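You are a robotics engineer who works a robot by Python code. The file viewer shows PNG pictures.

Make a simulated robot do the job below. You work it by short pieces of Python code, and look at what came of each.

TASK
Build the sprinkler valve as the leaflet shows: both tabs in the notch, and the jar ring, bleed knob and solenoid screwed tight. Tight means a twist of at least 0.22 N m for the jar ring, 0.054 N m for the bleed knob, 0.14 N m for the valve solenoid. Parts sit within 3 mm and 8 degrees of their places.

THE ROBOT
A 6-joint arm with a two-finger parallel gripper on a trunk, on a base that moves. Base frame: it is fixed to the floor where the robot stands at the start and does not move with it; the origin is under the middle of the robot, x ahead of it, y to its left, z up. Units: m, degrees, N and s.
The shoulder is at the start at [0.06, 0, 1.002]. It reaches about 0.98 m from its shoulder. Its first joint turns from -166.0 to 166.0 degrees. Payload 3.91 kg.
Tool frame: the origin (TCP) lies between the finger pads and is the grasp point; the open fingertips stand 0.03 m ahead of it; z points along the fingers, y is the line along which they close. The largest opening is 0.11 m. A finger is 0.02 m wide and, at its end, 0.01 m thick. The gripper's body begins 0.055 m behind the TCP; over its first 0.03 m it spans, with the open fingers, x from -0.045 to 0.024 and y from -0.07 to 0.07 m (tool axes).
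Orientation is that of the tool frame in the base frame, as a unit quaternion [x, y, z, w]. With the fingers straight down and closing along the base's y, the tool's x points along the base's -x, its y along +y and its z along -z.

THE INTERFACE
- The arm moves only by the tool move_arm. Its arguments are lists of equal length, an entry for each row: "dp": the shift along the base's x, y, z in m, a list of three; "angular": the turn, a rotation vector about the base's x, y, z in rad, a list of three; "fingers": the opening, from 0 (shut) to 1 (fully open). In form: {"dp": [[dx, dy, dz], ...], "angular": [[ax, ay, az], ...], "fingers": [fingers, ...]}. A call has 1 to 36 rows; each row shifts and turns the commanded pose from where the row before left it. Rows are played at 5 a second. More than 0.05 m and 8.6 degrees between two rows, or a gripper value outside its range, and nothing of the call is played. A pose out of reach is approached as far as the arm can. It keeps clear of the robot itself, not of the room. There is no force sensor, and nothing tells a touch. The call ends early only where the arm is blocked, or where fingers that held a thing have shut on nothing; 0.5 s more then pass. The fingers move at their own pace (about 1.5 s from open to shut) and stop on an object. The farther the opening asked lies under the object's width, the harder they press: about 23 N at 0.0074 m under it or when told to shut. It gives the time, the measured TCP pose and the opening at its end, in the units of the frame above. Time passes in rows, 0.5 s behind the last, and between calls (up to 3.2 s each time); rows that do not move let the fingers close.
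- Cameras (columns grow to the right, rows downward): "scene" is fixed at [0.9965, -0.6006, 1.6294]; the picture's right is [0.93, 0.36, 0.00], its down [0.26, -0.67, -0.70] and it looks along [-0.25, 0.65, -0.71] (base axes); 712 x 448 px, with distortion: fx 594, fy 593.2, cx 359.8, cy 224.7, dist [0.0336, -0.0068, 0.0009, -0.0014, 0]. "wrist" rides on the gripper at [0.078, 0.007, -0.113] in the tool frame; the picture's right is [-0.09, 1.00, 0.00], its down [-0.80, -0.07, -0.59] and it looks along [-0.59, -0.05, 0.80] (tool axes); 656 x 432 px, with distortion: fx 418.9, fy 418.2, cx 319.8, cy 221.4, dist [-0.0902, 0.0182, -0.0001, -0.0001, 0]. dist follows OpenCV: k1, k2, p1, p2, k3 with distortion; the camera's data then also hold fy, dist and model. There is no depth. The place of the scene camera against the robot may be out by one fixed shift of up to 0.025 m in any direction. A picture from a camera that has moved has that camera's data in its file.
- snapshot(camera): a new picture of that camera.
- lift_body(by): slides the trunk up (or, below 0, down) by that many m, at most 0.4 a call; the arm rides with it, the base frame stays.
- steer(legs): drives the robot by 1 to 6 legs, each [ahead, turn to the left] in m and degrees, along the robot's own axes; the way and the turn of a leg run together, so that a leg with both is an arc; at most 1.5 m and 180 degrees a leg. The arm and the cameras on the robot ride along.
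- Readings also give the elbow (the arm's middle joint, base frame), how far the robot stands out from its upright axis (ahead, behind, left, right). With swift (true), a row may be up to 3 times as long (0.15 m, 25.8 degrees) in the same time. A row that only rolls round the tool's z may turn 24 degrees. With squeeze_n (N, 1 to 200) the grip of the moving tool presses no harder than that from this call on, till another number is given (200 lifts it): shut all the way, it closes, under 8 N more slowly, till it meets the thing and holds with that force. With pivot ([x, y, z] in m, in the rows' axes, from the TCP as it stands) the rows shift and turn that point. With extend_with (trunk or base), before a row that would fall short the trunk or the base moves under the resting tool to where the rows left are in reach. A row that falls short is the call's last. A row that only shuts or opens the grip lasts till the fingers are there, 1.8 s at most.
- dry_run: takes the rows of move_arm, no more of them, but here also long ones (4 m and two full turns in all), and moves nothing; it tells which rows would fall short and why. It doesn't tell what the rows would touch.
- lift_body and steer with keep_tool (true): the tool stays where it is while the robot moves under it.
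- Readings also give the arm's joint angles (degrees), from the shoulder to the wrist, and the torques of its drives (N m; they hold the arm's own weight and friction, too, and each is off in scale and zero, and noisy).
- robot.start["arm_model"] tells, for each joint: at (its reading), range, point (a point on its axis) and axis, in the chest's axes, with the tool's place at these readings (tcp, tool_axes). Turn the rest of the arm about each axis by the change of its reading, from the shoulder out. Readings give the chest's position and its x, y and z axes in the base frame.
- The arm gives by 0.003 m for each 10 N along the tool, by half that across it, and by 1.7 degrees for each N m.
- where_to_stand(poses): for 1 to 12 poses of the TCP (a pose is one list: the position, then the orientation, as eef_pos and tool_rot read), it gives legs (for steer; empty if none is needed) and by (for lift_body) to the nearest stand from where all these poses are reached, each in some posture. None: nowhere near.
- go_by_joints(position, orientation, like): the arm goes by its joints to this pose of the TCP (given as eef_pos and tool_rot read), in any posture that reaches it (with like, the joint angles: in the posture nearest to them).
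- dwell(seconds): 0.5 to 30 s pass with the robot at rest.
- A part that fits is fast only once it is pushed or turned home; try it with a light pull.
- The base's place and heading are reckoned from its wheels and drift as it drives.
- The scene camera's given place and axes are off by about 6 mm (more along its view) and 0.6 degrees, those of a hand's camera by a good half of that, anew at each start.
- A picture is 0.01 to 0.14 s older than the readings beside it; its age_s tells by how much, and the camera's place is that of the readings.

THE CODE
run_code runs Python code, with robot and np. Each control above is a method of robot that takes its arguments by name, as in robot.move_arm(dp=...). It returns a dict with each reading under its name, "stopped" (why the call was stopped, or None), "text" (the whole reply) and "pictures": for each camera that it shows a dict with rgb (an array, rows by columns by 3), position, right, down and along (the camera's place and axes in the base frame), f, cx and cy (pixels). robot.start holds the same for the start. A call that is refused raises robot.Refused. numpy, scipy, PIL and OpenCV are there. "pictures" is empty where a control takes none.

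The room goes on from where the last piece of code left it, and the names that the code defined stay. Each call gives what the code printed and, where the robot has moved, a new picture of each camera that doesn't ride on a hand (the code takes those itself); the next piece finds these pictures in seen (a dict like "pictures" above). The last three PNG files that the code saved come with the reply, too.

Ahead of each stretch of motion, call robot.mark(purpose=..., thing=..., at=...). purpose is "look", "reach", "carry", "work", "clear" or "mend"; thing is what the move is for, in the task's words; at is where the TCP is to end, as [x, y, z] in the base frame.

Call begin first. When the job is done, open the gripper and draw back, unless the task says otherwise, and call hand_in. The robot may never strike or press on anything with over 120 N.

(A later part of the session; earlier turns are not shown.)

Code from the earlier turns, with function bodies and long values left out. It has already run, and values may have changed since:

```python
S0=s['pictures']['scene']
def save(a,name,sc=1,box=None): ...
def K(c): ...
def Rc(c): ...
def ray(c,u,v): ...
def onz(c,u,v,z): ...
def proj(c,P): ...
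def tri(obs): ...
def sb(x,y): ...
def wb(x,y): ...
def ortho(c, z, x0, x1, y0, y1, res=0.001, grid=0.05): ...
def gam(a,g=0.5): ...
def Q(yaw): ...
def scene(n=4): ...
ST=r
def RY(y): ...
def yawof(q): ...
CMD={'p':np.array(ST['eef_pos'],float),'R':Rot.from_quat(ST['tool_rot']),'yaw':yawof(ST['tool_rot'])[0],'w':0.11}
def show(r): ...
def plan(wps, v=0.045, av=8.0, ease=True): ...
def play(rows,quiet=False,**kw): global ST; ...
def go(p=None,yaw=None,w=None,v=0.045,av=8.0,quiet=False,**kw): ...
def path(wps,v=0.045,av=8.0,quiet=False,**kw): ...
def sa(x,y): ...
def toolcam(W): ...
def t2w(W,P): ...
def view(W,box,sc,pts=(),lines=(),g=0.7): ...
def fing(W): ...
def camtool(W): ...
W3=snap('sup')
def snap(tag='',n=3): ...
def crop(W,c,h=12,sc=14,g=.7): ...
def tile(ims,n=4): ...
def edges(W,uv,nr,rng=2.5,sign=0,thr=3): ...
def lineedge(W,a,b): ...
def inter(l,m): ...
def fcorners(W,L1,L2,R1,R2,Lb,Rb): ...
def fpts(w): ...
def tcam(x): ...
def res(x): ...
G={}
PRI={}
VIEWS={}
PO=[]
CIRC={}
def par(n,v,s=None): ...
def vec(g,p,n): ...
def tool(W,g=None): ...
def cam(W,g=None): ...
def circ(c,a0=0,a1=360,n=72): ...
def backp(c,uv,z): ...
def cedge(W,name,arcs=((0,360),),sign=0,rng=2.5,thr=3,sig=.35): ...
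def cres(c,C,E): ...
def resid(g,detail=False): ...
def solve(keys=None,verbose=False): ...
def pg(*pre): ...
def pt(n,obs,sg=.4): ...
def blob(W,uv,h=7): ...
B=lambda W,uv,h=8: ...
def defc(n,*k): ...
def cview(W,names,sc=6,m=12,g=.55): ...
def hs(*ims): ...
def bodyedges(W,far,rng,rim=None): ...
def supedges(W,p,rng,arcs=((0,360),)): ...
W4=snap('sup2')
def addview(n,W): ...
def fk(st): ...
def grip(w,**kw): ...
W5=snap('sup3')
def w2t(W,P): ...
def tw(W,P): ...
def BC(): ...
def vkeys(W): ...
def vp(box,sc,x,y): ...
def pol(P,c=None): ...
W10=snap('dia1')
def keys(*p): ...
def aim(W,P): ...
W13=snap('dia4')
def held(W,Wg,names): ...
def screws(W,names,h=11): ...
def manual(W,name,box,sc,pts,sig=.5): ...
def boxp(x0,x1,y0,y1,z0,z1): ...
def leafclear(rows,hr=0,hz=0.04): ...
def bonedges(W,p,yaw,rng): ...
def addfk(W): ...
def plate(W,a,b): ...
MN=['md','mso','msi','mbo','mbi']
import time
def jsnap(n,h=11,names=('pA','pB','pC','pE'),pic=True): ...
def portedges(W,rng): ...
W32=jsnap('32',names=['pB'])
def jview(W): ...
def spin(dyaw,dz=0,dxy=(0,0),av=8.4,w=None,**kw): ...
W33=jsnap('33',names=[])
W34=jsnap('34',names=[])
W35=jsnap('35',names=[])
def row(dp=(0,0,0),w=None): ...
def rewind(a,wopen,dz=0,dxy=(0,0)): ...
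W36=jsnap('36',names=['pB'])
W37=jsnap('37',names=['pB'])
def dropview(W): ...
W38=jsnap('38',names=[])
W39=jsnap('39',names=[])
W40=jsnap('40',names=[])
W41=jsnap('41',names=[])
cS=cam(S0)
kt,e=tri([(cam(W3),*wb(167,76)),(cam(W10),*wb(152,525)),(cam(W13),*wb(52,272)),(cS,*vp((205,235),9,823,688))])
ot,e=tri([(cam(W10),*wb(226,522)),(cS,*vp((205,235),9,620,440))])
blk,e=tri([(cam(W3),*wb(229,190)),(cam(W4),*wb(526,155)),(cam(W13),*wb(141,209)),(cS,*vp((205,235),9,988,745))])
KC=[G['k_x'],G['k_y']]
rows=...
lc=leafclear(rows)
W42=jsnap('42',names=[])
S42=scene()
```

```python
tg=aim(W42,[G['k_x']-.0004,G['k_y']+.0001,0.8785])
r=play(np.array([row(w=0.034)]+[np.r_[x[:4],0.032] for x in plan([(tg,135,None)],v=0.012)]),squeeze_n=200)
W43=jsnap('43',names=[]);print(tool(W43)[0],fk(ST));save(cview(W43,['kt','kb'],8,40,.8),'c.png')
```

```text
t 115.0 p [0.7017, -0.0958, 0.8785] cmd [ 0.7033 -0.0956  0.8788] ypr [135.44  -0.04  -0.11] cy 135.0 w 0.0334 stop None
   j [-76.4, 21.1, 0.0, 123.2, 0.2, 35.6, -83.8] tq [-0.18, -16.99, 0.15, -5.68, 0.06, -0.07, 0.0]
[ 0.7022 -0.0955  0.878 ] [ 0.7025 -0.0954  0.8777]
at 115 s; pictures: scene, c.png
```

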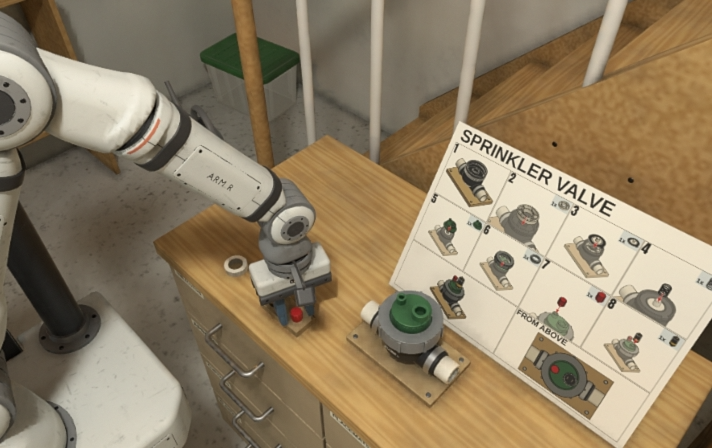

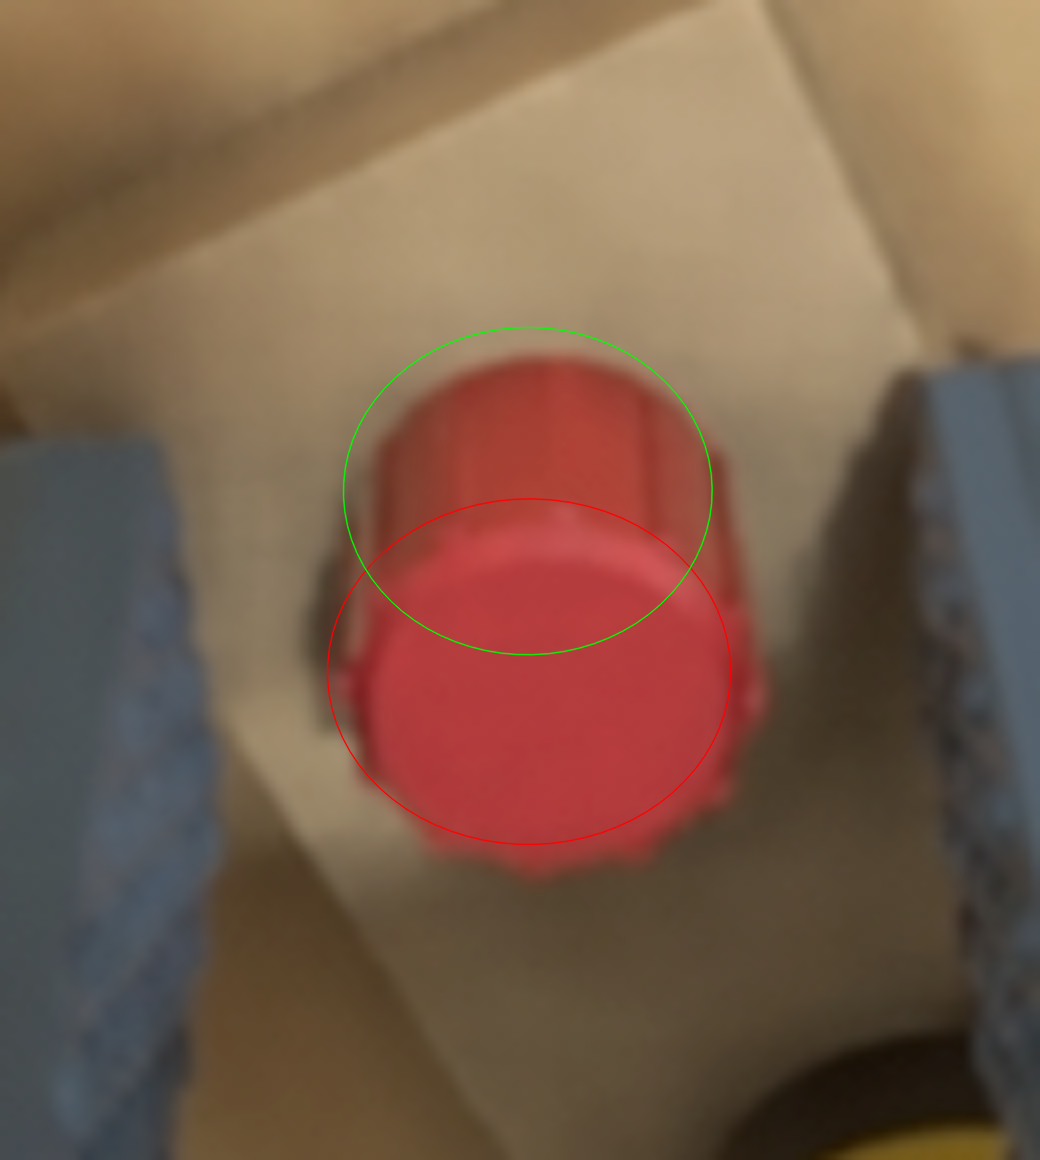

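```python
def fardir(W,c): d=np.array(c[:2])-cam(W)['position'][:2];return np.degrees(np.arctan2(d[1],d[0]))
G.update(k_x=.7033,k_y=-.0956,k_r=.0092,k_zb=.8415);par('k_rb',.009,.0003);defc('kb','k_x','k_y','k_zb','k_rb')
for rng in (3,1.8):
    for W in (W3,W4,W5,W13,W42,W43,S0):
        a=fardir(W,KC);cedge(W,'kt',[(a-75,a+75)],0,rng,6,sig=.6)
        if W is W42 or W is W43 or W is S0 or W is W13: cedge(W,'kb',[(a+125,a+235)],0,rng,6,sig=.6)
    solve(keys('k_')+vkeys(W42)+vkeys(W43))
pg('k_')
for W in (W37,W38,W39,W40,W41):
    for rng in (5,2,1.5): portedges(W,rng);solve(vkeys(W))
pt('pB',[B(W35,wb(950,250),9),B(W37,vp((170,10),4,1231,477),9),B(W38,vp((170,10),4,1240,487),8)]);pt('pC',[B(W35,wb(327,155),10)])
pt('pA',[B(W39,vp((170,10),4,1262,83),12)]);pt('pB',[B(W39,vp((170,10),4,-10,45),12)])
for W in (W32,W33,W34,W35,W36): portedges(W,1.5)
t=time.time();solve();print(time.time()-t)
pg('he','f','b_x','b_y','m_','k_','s_zb')
for n in range(31,44): print(n,tool(VIEWS[str(n)])[0],vec(G,'v%d_'%n,6)*1000)
print(w2t(W43,[G['k_x'],G['k_y'],G['k_z']]))
save(hs(*[cview(W,['kt','kb'],6,8,.8) for W in (W3,W13,W42,W43)]),'a.png')
save(hs(*[cview(W,MN[1:],3,8,.6) for W in (W34,W38,W41)]),'b.png')
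```

```text
k_x=704.0(0.1) k_y=-95.6(0.1) k_z=857.9(0.3) k_r=8.9(0.1) k_zb=841.2(0.4) k_rb=8.8(0.2)
16.005818605422974
he0=0.8(0.2) he1=-2.2(0.2) he2=5.4(0.5) he3=-1.1(0.9) he4=-1.2(0.9) he5=3.3(0.9) fw=9.4(0.1) fgap=0.5(0.2) fz=31.1(0.5) b_x=886.6(0.2) b_y=-87.3(0.1) s_zb=828.2(0.5) m_x=887.0(0.3) m_y=-87.2(0.3) m_zd=937.8(0.5) m_sx=900.7(0.2) m_sy=-93.4(0.2) m_bx=868.8(0.2) m_by=-79.6(0.2) m_z=950.5(0.4) m_zf=918.9(2.0) k_x=703.8(0.2) k_y=-95.7(0.2) k_z=858.1(0.6) k_r=8.9(0.1) k_zb=841.5(0.6) k_rb=8.9(0.2)
31 [ 0.8878 -0.0869  0.9707] [ 0.4923 -0.246  -0.5522 -0.3332 -0.4436 -0.6901]
32 [ 0.8864 -0.0872  0.9476] [ 0.1538  0.2428  0.3061 -0.1837  0.1027 -0.0179]
33 [ 0.8858 -0.0866  0.946 ] [-0.4379  0.4737 -0.8922 -0.0686  0.1317  0.1547]
34 [ 0.8863 -0.0872  0.9454] [-0.1416 -0.1768  0.3432 -0.0903 -0.3617  0.4327]
35 [ 0.8863 -0.0873  0.9434] [-0.3762 -0.134  -0.5122 -0.8639  0.2683  0.1327]
36 [ 0.8865 -0.0872  0.9438] [-0.2507  0.1834 -0.2222 -0.0388 -0.102  -0.24  ]
37 [ 0.8871 -0.0864  0.9403] [ 0.1023  0.0257  0.1034  0.1659 -0.411   0.3464]
38 [ 0.8868 -0.0868  0.9358] [ 0.3919  0.403   0.4039  0.5034 -0.8544  0.8684]
39 [ 0.8866 -0.0868  0.9343] [ 0.3195  0.3072  0.1987  0.2202  1.0599 -0.9146]
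40 [ 0.8867 -0.0869  0.9342] [ 0.3418  0.0088  0.0759  0.1883  0.104  -0.2766]
41 [ 0.8861 -0.0881  0.9344] [ 0.5964 -0.3213 -0.2846  0.0777  0.3233 -0.3427]
42 [ 0.7044 -0.0953  0.9145] [ 0.2682 -0.0793 -0.235   0.0087 -0.0493  0.0005]
43 [ 0.7029 -0.0957  0.8779] [ 0.6841 -0.136  -0.1316  0.0148 -0.122  -0.0003]
[ 0.0006 -0.0005  0.0198]
at 115 s; pictures: a.png, b.png
```

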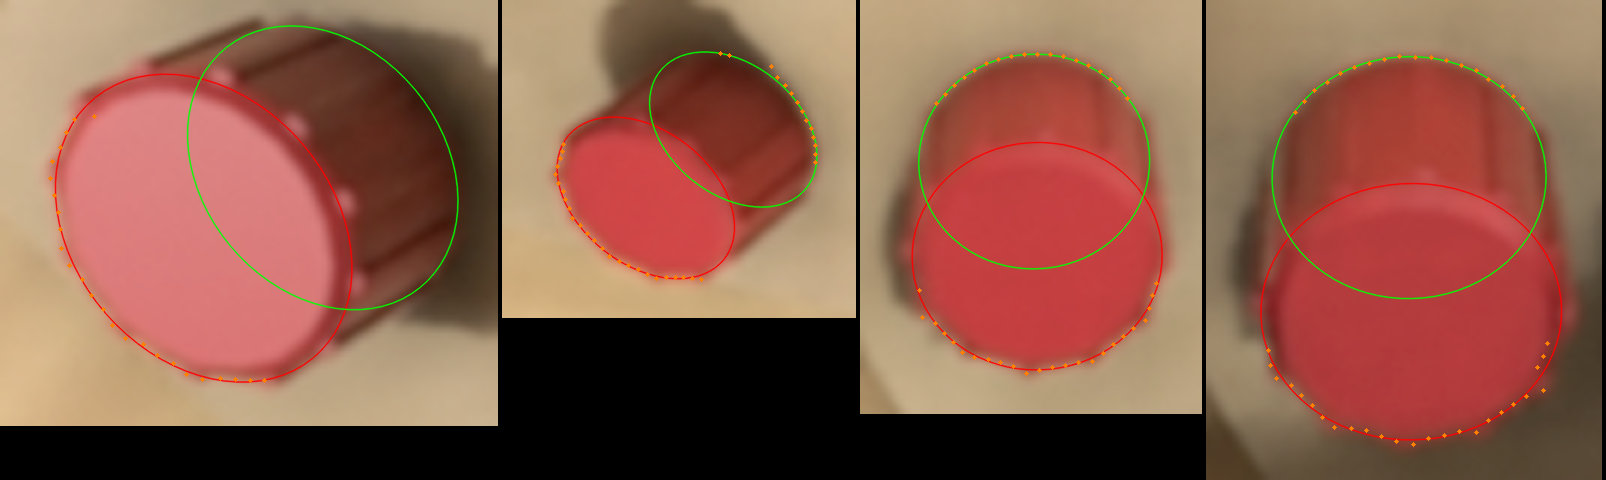

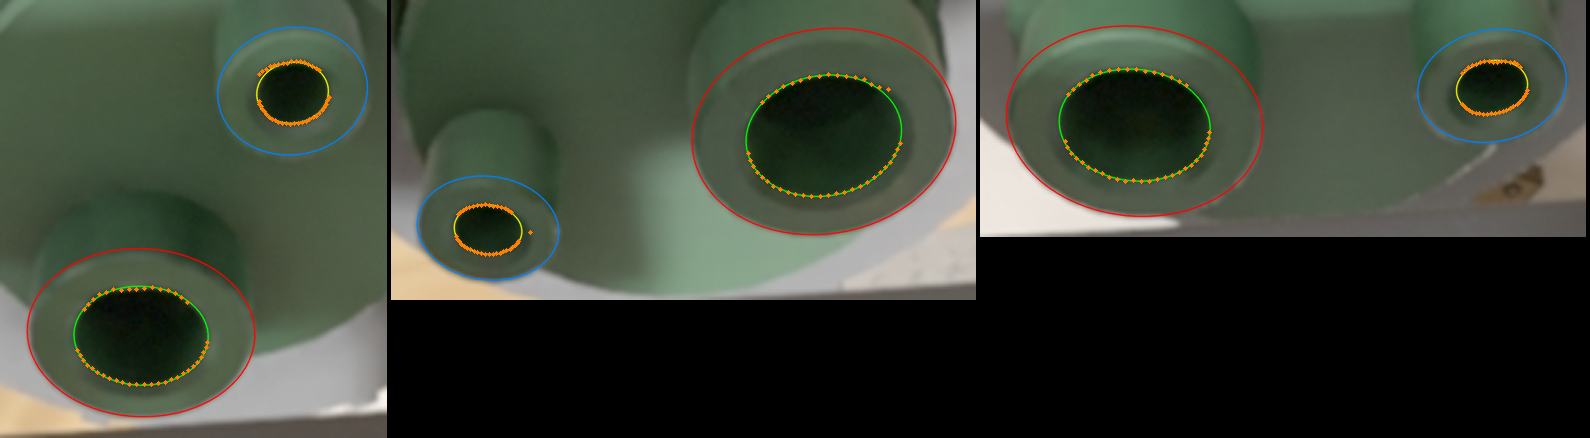

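```python
p=CMD['p']+[0.0009,0.0,0.0]
r=play(np.array([np.r_[p,135,0.027],np.r_[p,135,0]]),squeeze_n=12)
W44=jsnap('44',names=[])
for i in range(2): PRI['v44_%d'%i]=(0,.002)
for rng in (4,1.8):
    cedge(W44,'kt',[(135-60,135+60)],0,rng,6,sig=.6);cedge(W44,'kb',[(135+130,135+230)],0,rng,5,sig=.6);solve(vkeys(W44))
HK=w2t(W44,[G['k_x'],G['k_y'],G['k_zb']]);print(HK,tool(W44)[0])
save(cview(W44,['kt','kb'],8,40,.8),'c.png')
```

```text
t 116.5 p [0.7033, -0.0967, 0.8784] cmd [ 0.7042 -0.0956  0.8788] ypr [135.44  -0.04  -0.11] cy 135.0 w 0.017 stop None
   j [-76.3, 21.1, 0.0, 123.1, 0.1, 35.7, -83.9] tq [-0.72, -15.72, 0.03, -6.01, -0.02, -0.12, 0.04]
[-0.0004  0.0001  0.0369] [ 0.704  -0.0959  0.8784]
at 117 s; pictures: scene, c.png
```

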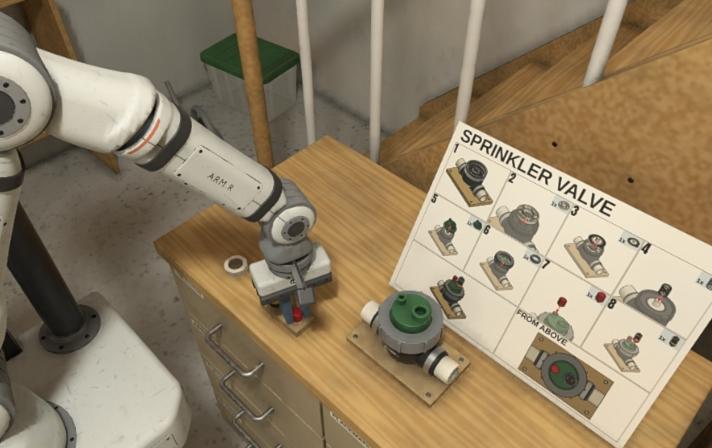

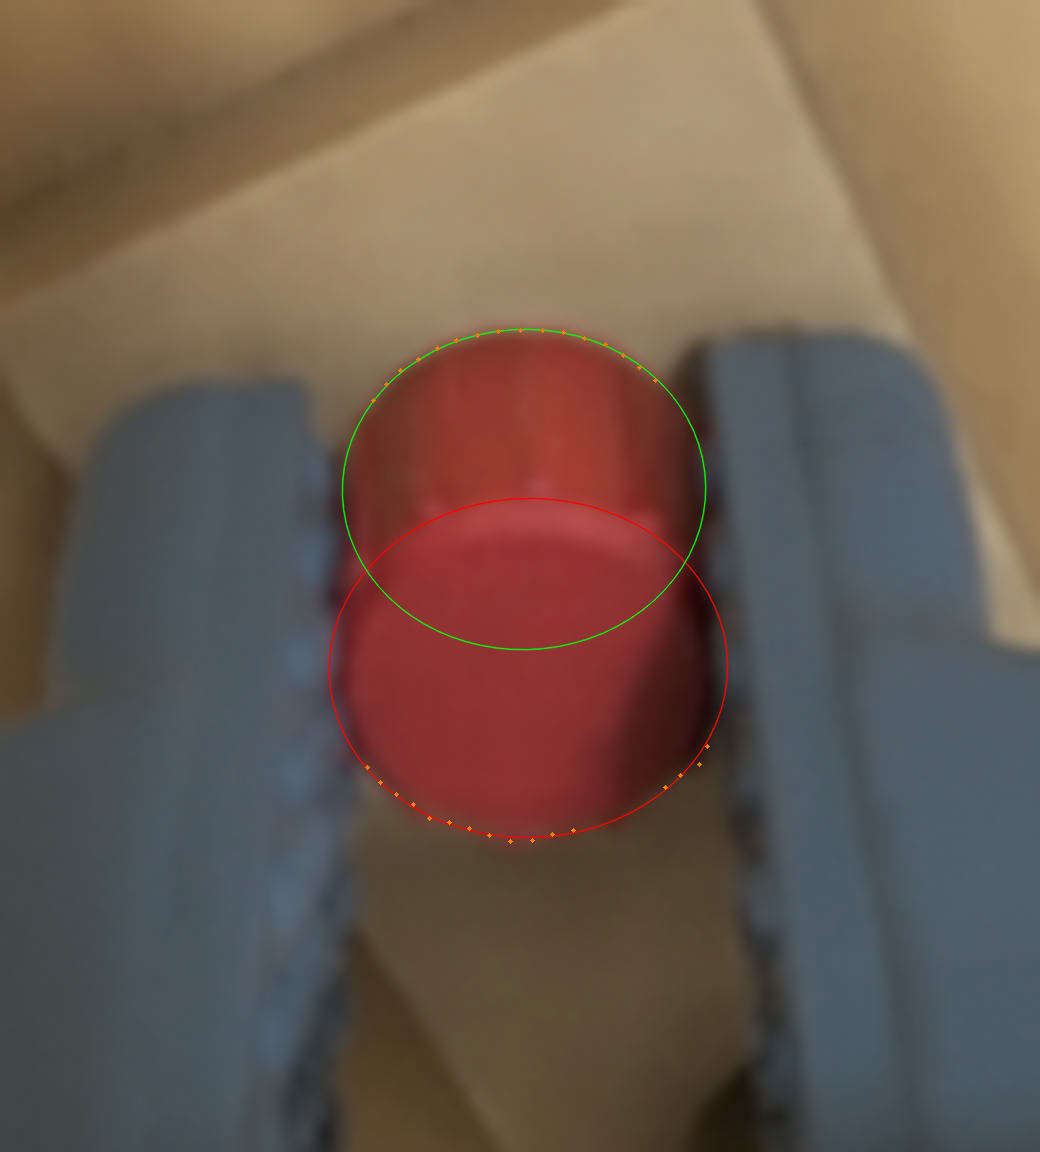

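```python
MB=np.array([G['m_bx'],G['m_by']]);MS=np.array([G['m_sx'],G['m_sy']])
tg=MB-RY(203).apply(HK)[:2]+[-0.0002,-0.0002]
robot.mark(purpose='carry',thing='bleed knob into the small port of the bonnet',at=[*MB,0.995])
r=path([([*CMD['p'][:2],0.90],135,None),([0.715,-0.094,0.96],150,None),([0.78,-0.088,1.02],172,None),([0.855,-0.081,1.026],195,None),([*tg,1.015],203,None)],v=[.011,.035,.04,.03,.015],av=8.4)
W45=jsnap('45',names=[])
def ports2(W,rng,b=True):
    y=yawof(W['q'])[0]
    cedge(W,'msi',[(y-80,y+80),(y+130,y+230)],1,rng,1.5)
    if b: cedge(W,'mbi',[(y+130,y+230)],1,rng,1.5,sig=.5)
print(tool(W45)[0],fk(ST))
def kview(W): return view(cam(W),(235,35,435,235),6,lines=held(W,W44,['kt','kb'])+[circ(CIRC[k](G)) for k in MN[1:]],g=.6)
save(kview(W45),'a.png');save(W45,'b.png',2)
S45=scene();save(gam(S45,.6),'c.png',10,(360,245,450,345))
```

```text
t 119.4 p [0.8675, -0.0793, 1.0144] cmd [ 0.8689 -0.0796  1.015 ] ypr [-156.46   -0.27    0.18] cy 203.0 w 0.017 stop None
   j [-64.0, 25.5, 0.0, 90.4, -0.1, 64.4, -164.2] tq [-0.11, -20.12, 0.04, -8.4, 0.17, -0.14, 0.06]
[ 0.8678 -0.0791  1.0138] [ 0.8681 -0.0791  1.0137]
at 119 s; pictures: scene, a.png, b.png, c.png
```

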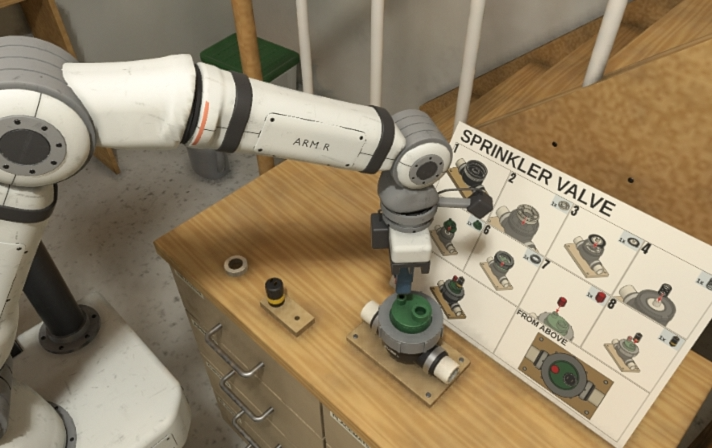

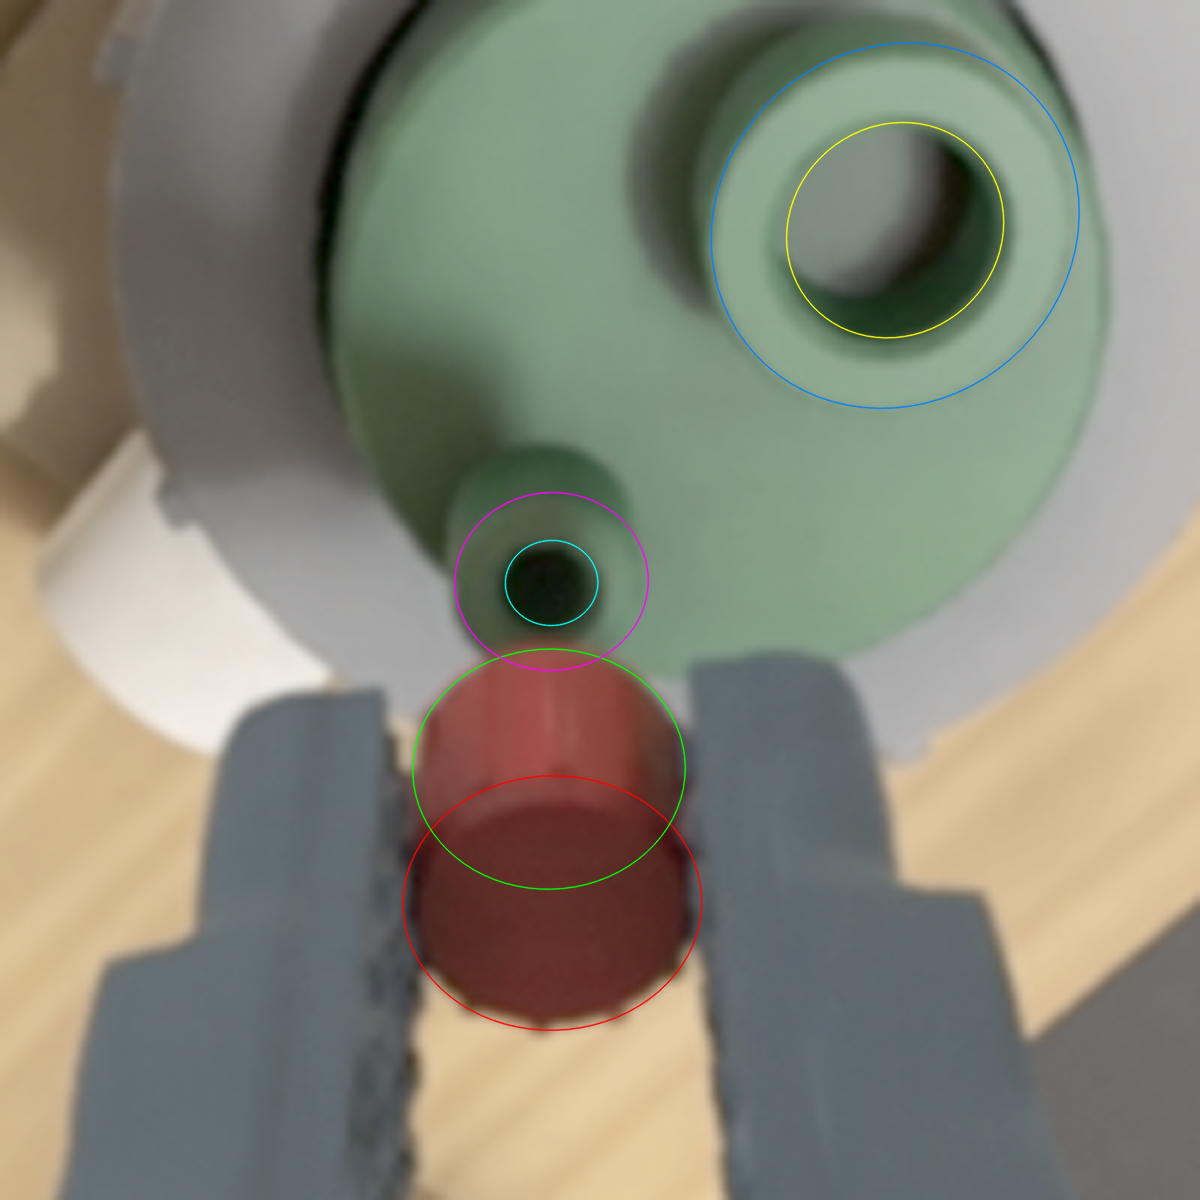

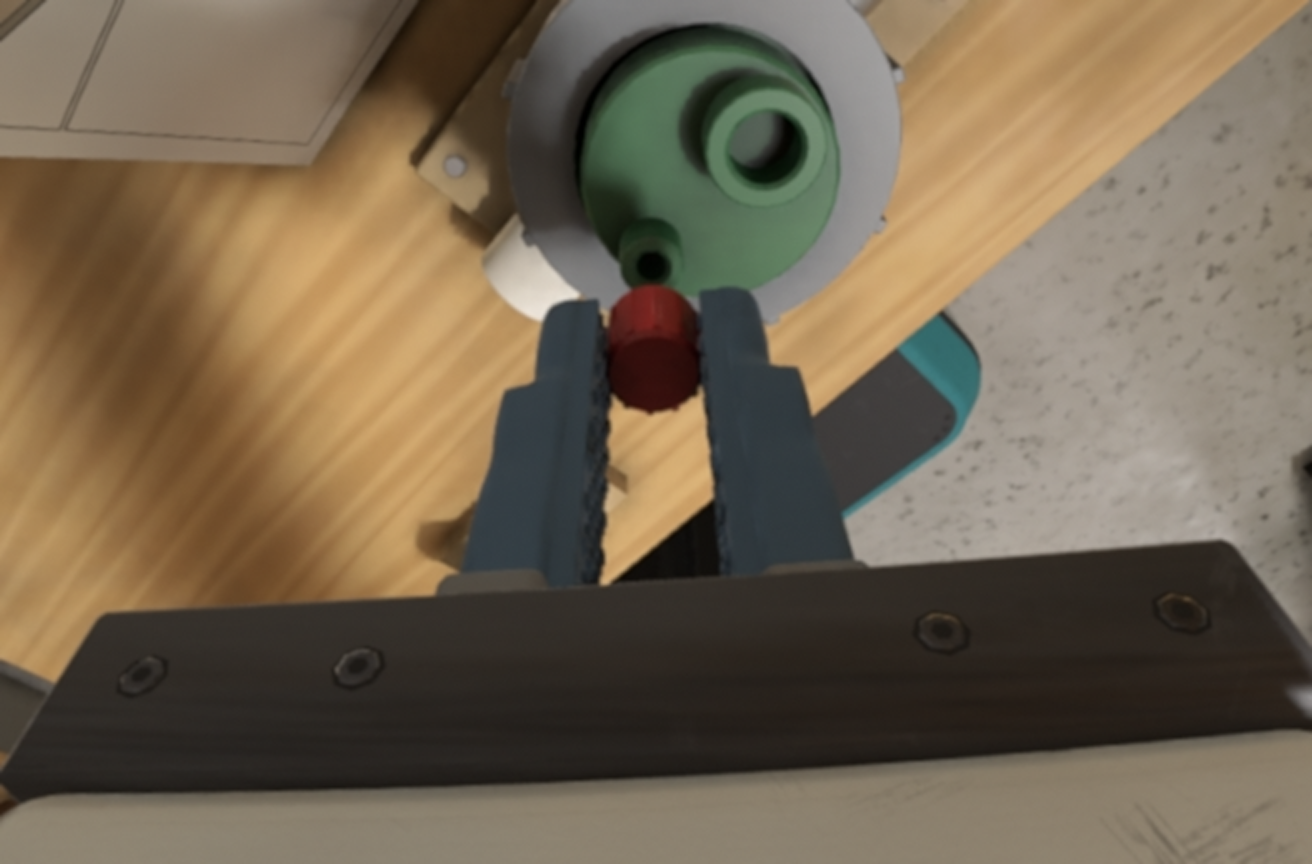

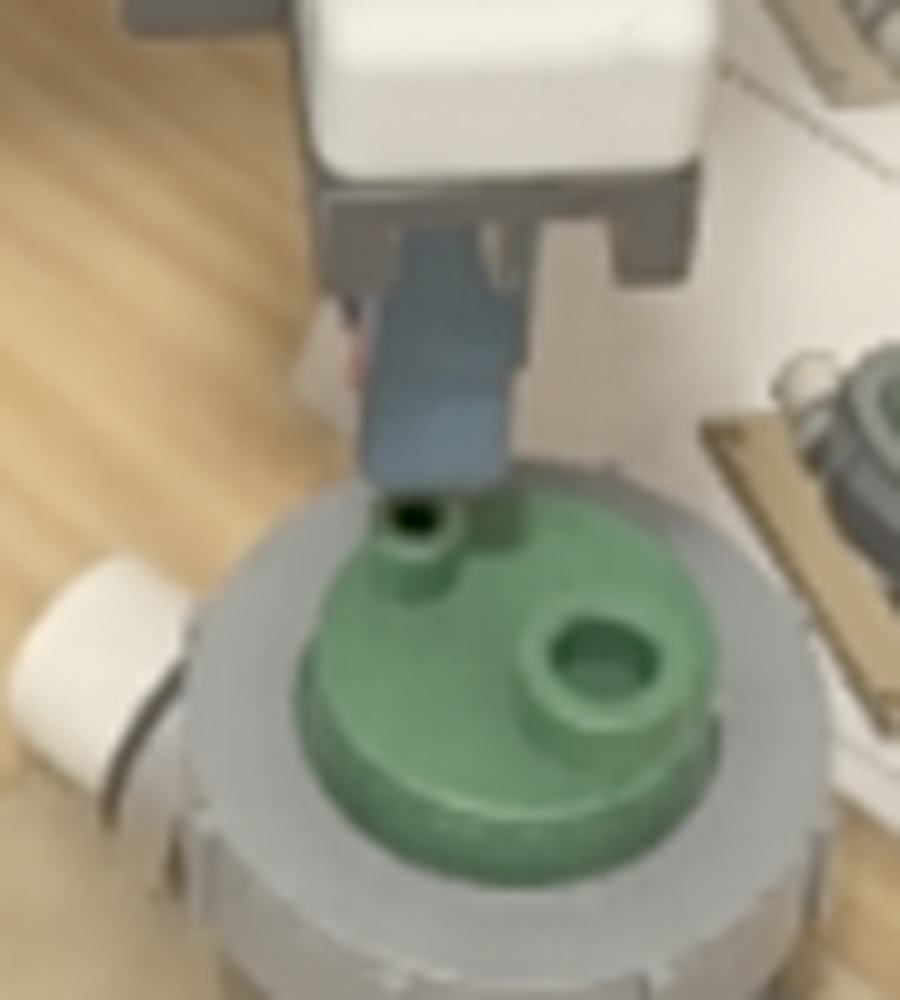

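```python
HK=np.array([-0.0001,0.0,0.037])
pt('pC',[B(W45,wb(455,165),10)])
for rng in (2.5,1.5):
    cedge(W45,'mbi',[(0,360)],1,rng,2,sig=.4);cedge(W45,'msi',[(200,320)],1,rng,2);solve(vkeys(W45))
e=MB-tw(W45,HK+[0,0,.008])[:2];print(e,tool(W45)[0])
r=go(np.r_[CMD['p'][:2]+e,1.0],v=0.007)
W46=jsnap('46',names=[]);pt('pC',[B(W46,proj(cam(W46),vec(G,'pC',3))[0],10)])
for rng in (3.5,1.5):
    cedge(W46,'msi',[(180,330)],1,rng,2);solve(vkeys(W46))
e=MB-tw(W46,HK+[0,0,.008])[:2];print(e,tool(W46)[0],fk(ST));save(kview(W46),'a.png')
```

```text
[ 0.0014 -0.0007] [ 0.8676 -0.0787  1.0118]
t 120.4 p [0.8694, -0.0806, 1.0002] cmd [ 0.8703 -0.0802  1.    ] ypr [-156.57   -0.27    0.18] cy 203.0 w 0.017 stop None
   j [-63.8, 26.3, 0.0, 91.5, 0.0, 62.5, -164.3] tq [-0.35, -20.43, 0.22, -7.76, -0.01, -0.12, 0.04]
[-0.0001 -0.0001] [ 0.8691 -0.0792  0.9983] [ 0.8694 -0.0801  0.9992]
at 120 s; pictures: scene, a.png
```

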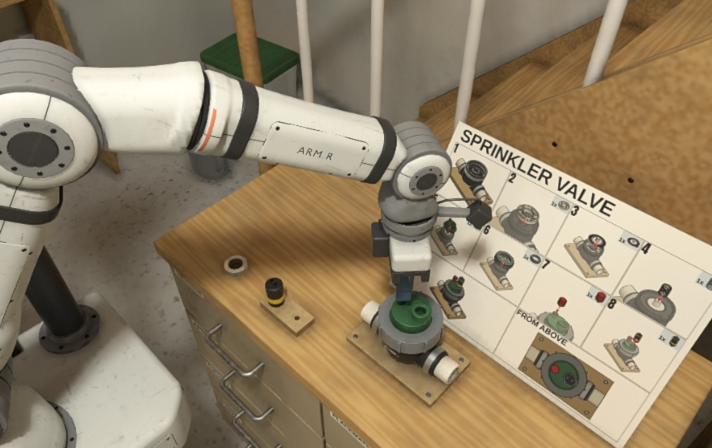

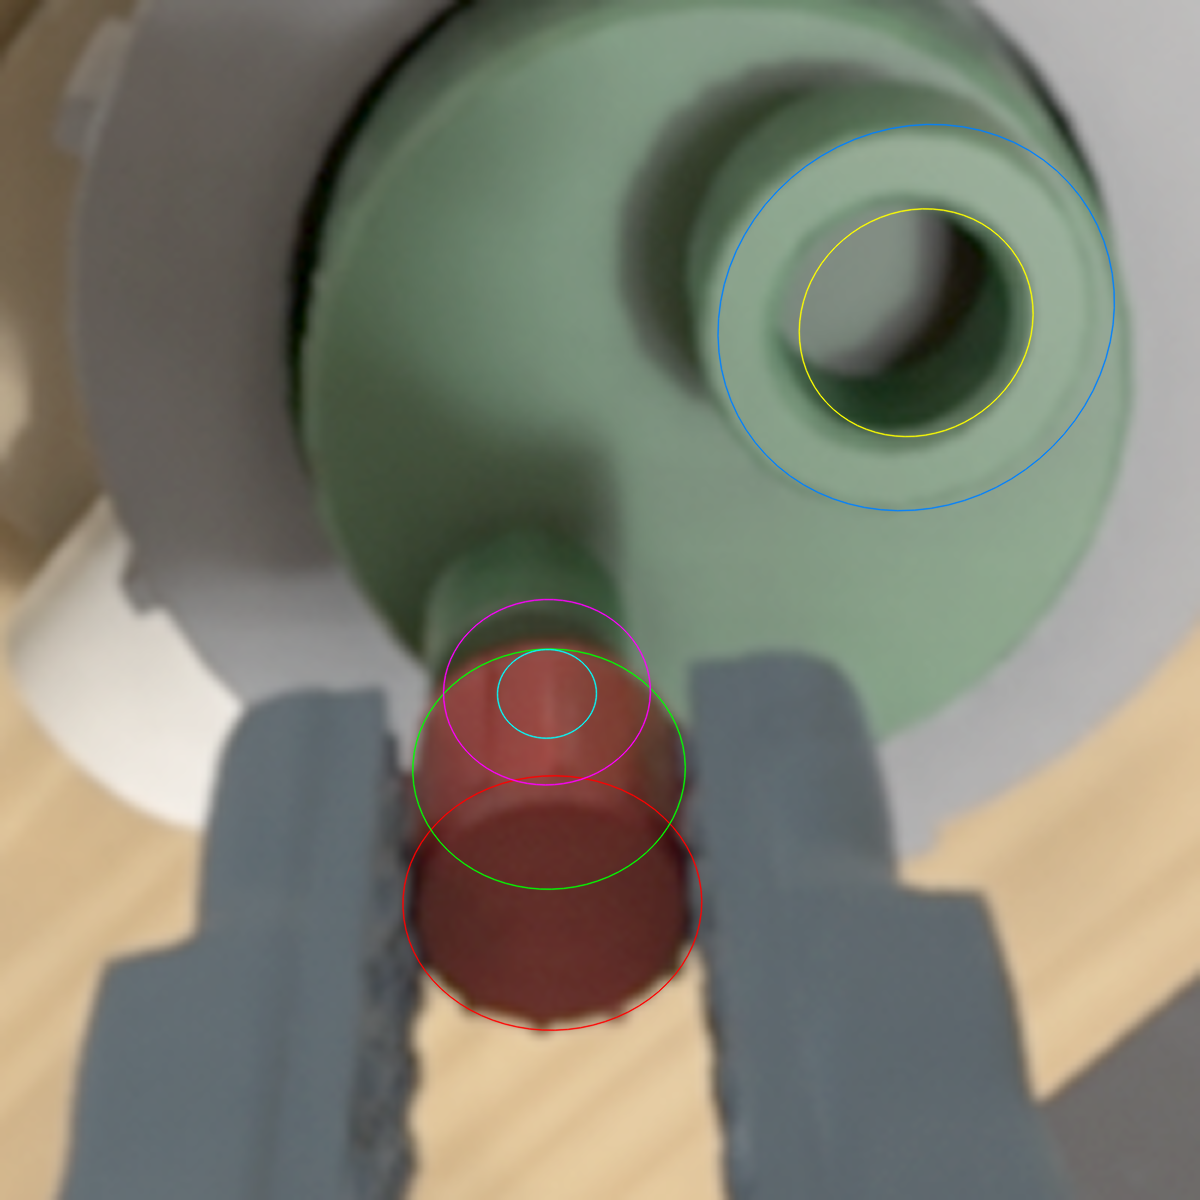

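```python
ims=[crop(W,uv,14,10) for W,n,uv,_ in PO if W is W45 or W is W46 or W is W35 or W is W39 or W is W36 or W is W32 or W is W37 or W is W38]
save(tile(ims,5),'b.png')
dropview(W45);dropview(W46)
par('m_zt',.9513,.0005);par('m_rc',.0084,.001);par('m_zdt',.9393,.001);par('m_rbb',.0072,.0003)
defc('msc','m_sx','m_sy','m_zt','m_rc');defc('mbb','m_bx','m_by','m_zdt','m_rbb')
bx=(235,35)
manual(W45,'msc',bx,6,[(768,240),(800,150),(895,110),(985,145),(1016,225),(980,320),(885,362),(800,328)])
manual(W46,'msc',bx,6,[(769,325),(805,238),(905,193),(995,228),(1029,310),(995,405),(895,453),(803,418)])
manual(W45,'mbb',bx,6,[(447,530),(475,468),(540,442),(605,465),(633,520)],.8)
manual(W46,'mbb',bx,6,[(425,620),(455,555),(525,530),(595,555),(624,620)],.8)
for W in (W45,W46): solve(vkeys(W))
cedge(W45,'mbi',[(0,360)],1,2,2,sig=.4)
for W in (W45,W46): cedge(W,'md',[(135,150),(200,225)] if W is W45 else [(130,150)],1,2.5,3,sig=.6)
solve(['m_zt','m_rc','m_zdt','m_rbb']+vkeys(W45)+vkeys(W46));pg('m_','v45','v46')
for W in (W45,W46): print(MB-tw(W,HK+[0,0,.008])[:2],tool(W)[0],fk(W['st']),proj(cam(W),vec(G,'pC',3)))
MN2=['msc','msi','mbo','mbi','mbb','md']
def kview(W): return view(cam(W),(235,35,435,235),6,lines=held(W,W44,['kt','kb'])+[circ(CIRC[k](G)) for k in MN2],g=.6)
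save(kview(W46),'a.png')
```

```text
m_x=887.0(0.3) m_y=-87.2(0.3) m_zd=937.8(0.5) m_sx=900.7(0.2) m_sy=-93.4(0.2) m_bx=868.8(0.2) m_by=-79.6(0.2) m_z=950.5(0.4) m_zf=918.9(2.0) v45_0=0.2(0.2) v45_1=-0.2(0.2) v45_2=-0.4(0.5) v45_3=0.2(1.4) v45_4=-0.1(1.4) v45_5=-0.2(1.4) v46_0=0.4(0.2) v46_1=0.4(0.2) v46_2=0.6(0.5) v46_3=0.1(1.4) v46_4=0.1(1.4) v46_5=0.2(1.4) m_zt=951.2(0.3) m_rc=8.5(0.1) m_zdt=939.8(0.6) m_rbb=7.1(0.2)
[ 0.0009 -0.0001] [ 0.8681 -0.0793  1.0133] [ 0.8681 -0.0791  1.0137] [[227.0473  82.5807]]
[-0.0008  0.0005] [ 0.8698 -0.0799  1.0002] [ 0.8694 -0.0801  0.9992] [[221.9217  91.3884]]
at 120 s; pictures: b.png, a.png
```

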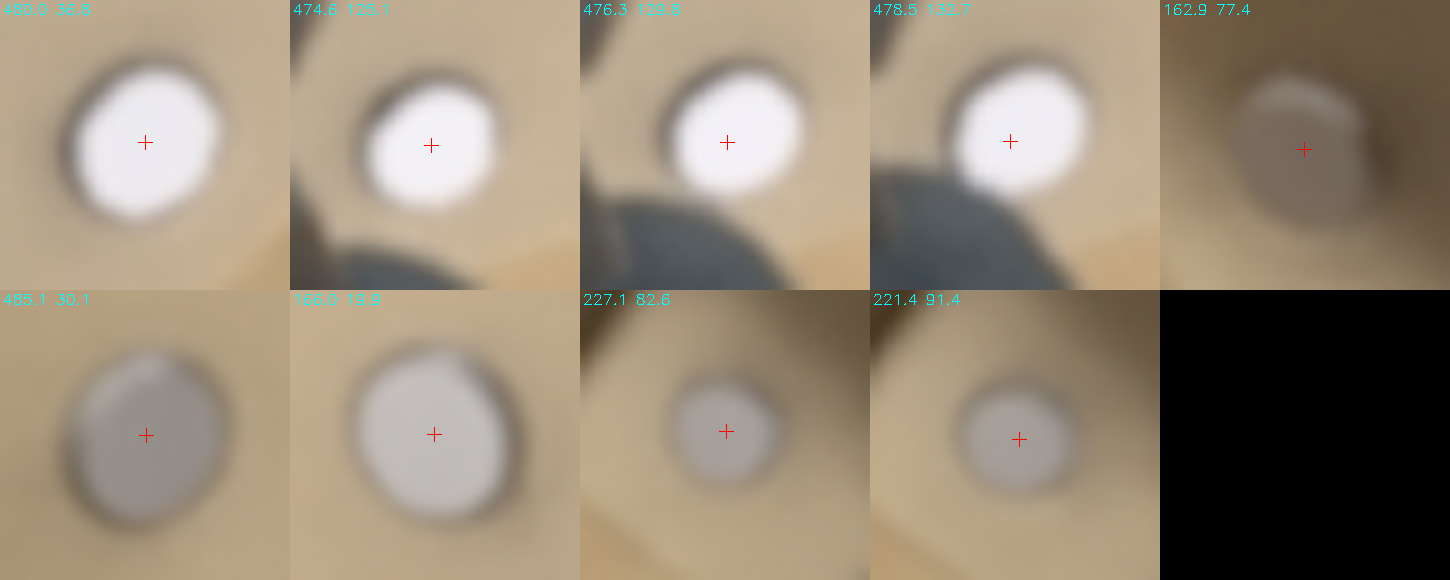

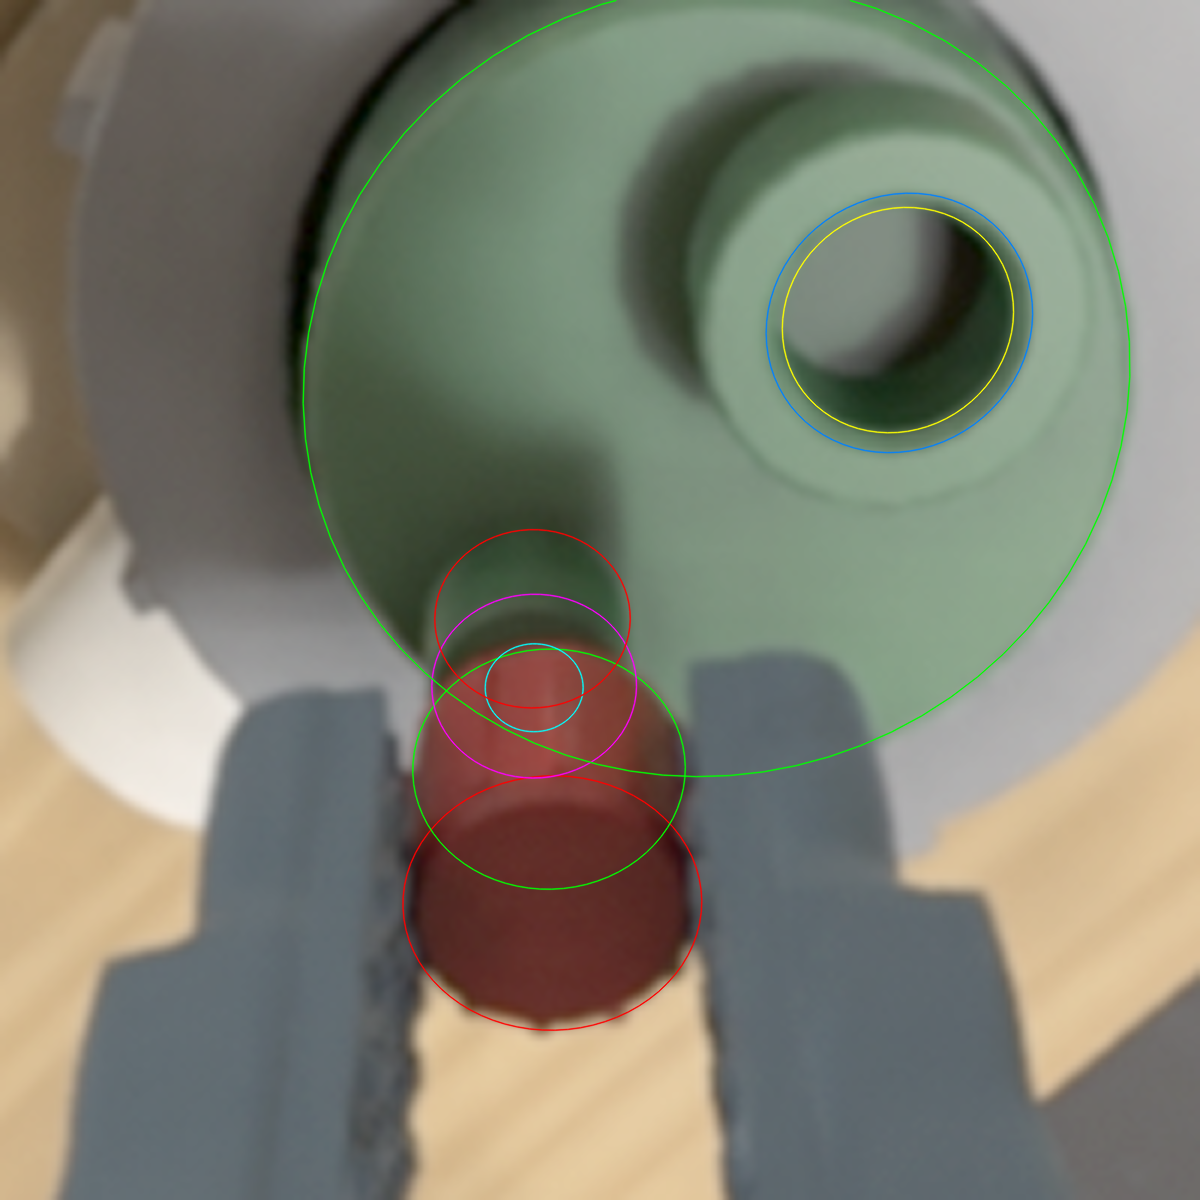

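```python
PO[:]=[o for o in PO if not(o[0] is W38)]
p=CMD['p'][:2]+[-0.0009,0.0007]
r=path([(np.r_[p,0.9988],None,None),(np.r_[p,0.9935],None,None)],v=0.002)
W47=jsnap('47',names=[]);print(tool(W47)[0],fk(ST));save(kview(W47),'a.png')
```

```text
t 121.6 p [0.8685, -0.0794, 0.9924] cmd [ 0.8694 -0.0795  0.9935] ypr [-156.57   -0.27    0.18] cy 203.0 w 0.017 stop None
   j [-63.9, 26.8, 0.0, 91.8, 0.0, 61.7, -164.2] tq [0.1, -20.27, 0.07, -7.81, 0.11, -0.17, -0.08]
[ 0.8692 -0.0787  0.9926] [ 0.8695 -0.0788  0.9926]
at 122 s; pictures: scene, a.png
```

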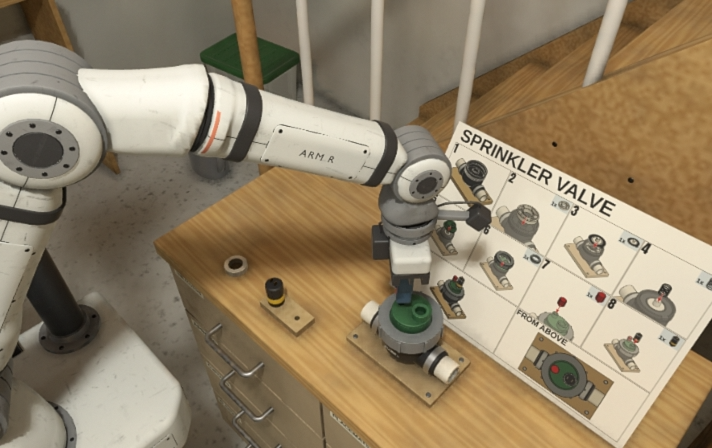

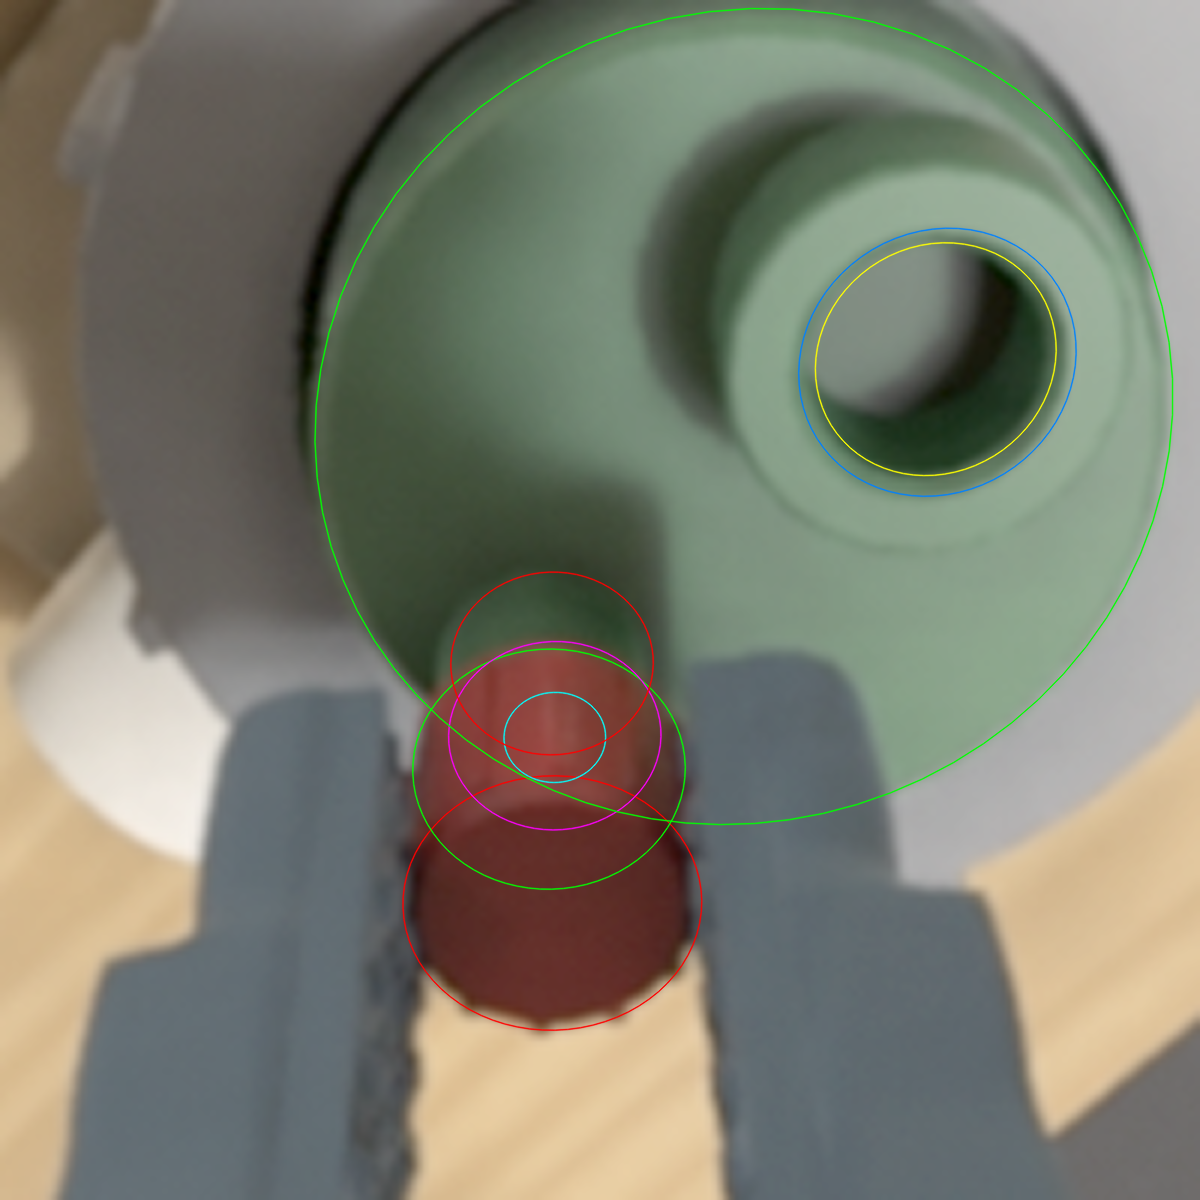

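```python
r=go(CMD['p']+[-0.0002,-0.0002,-0.003],v=0.0015)
W48=jsnap('48',names=[]);print(tool(W48)[0],fk(ST));save(kview(W48),'a.png')
```

```text
t 122.7 p [0.8681, -0.0793, 0.9916] cmd [ 0.8692 -0.0797  0.9905] ypr [-156.57    0.      0.  ] cy 203.0 w 0.017 stop None
   j [-63.9, 26.7, 0.0, 92.2, 0.0, 61.1, -164.1] tq [0.07, -17.83, -0.2, -6.64, 0.2, -0.11, -0.03]
[ 0.8689 -0.0792  0.9914] [ 0.8693 -0.0789  0.9912]
at 123 s; pictures: scene, a.png
```

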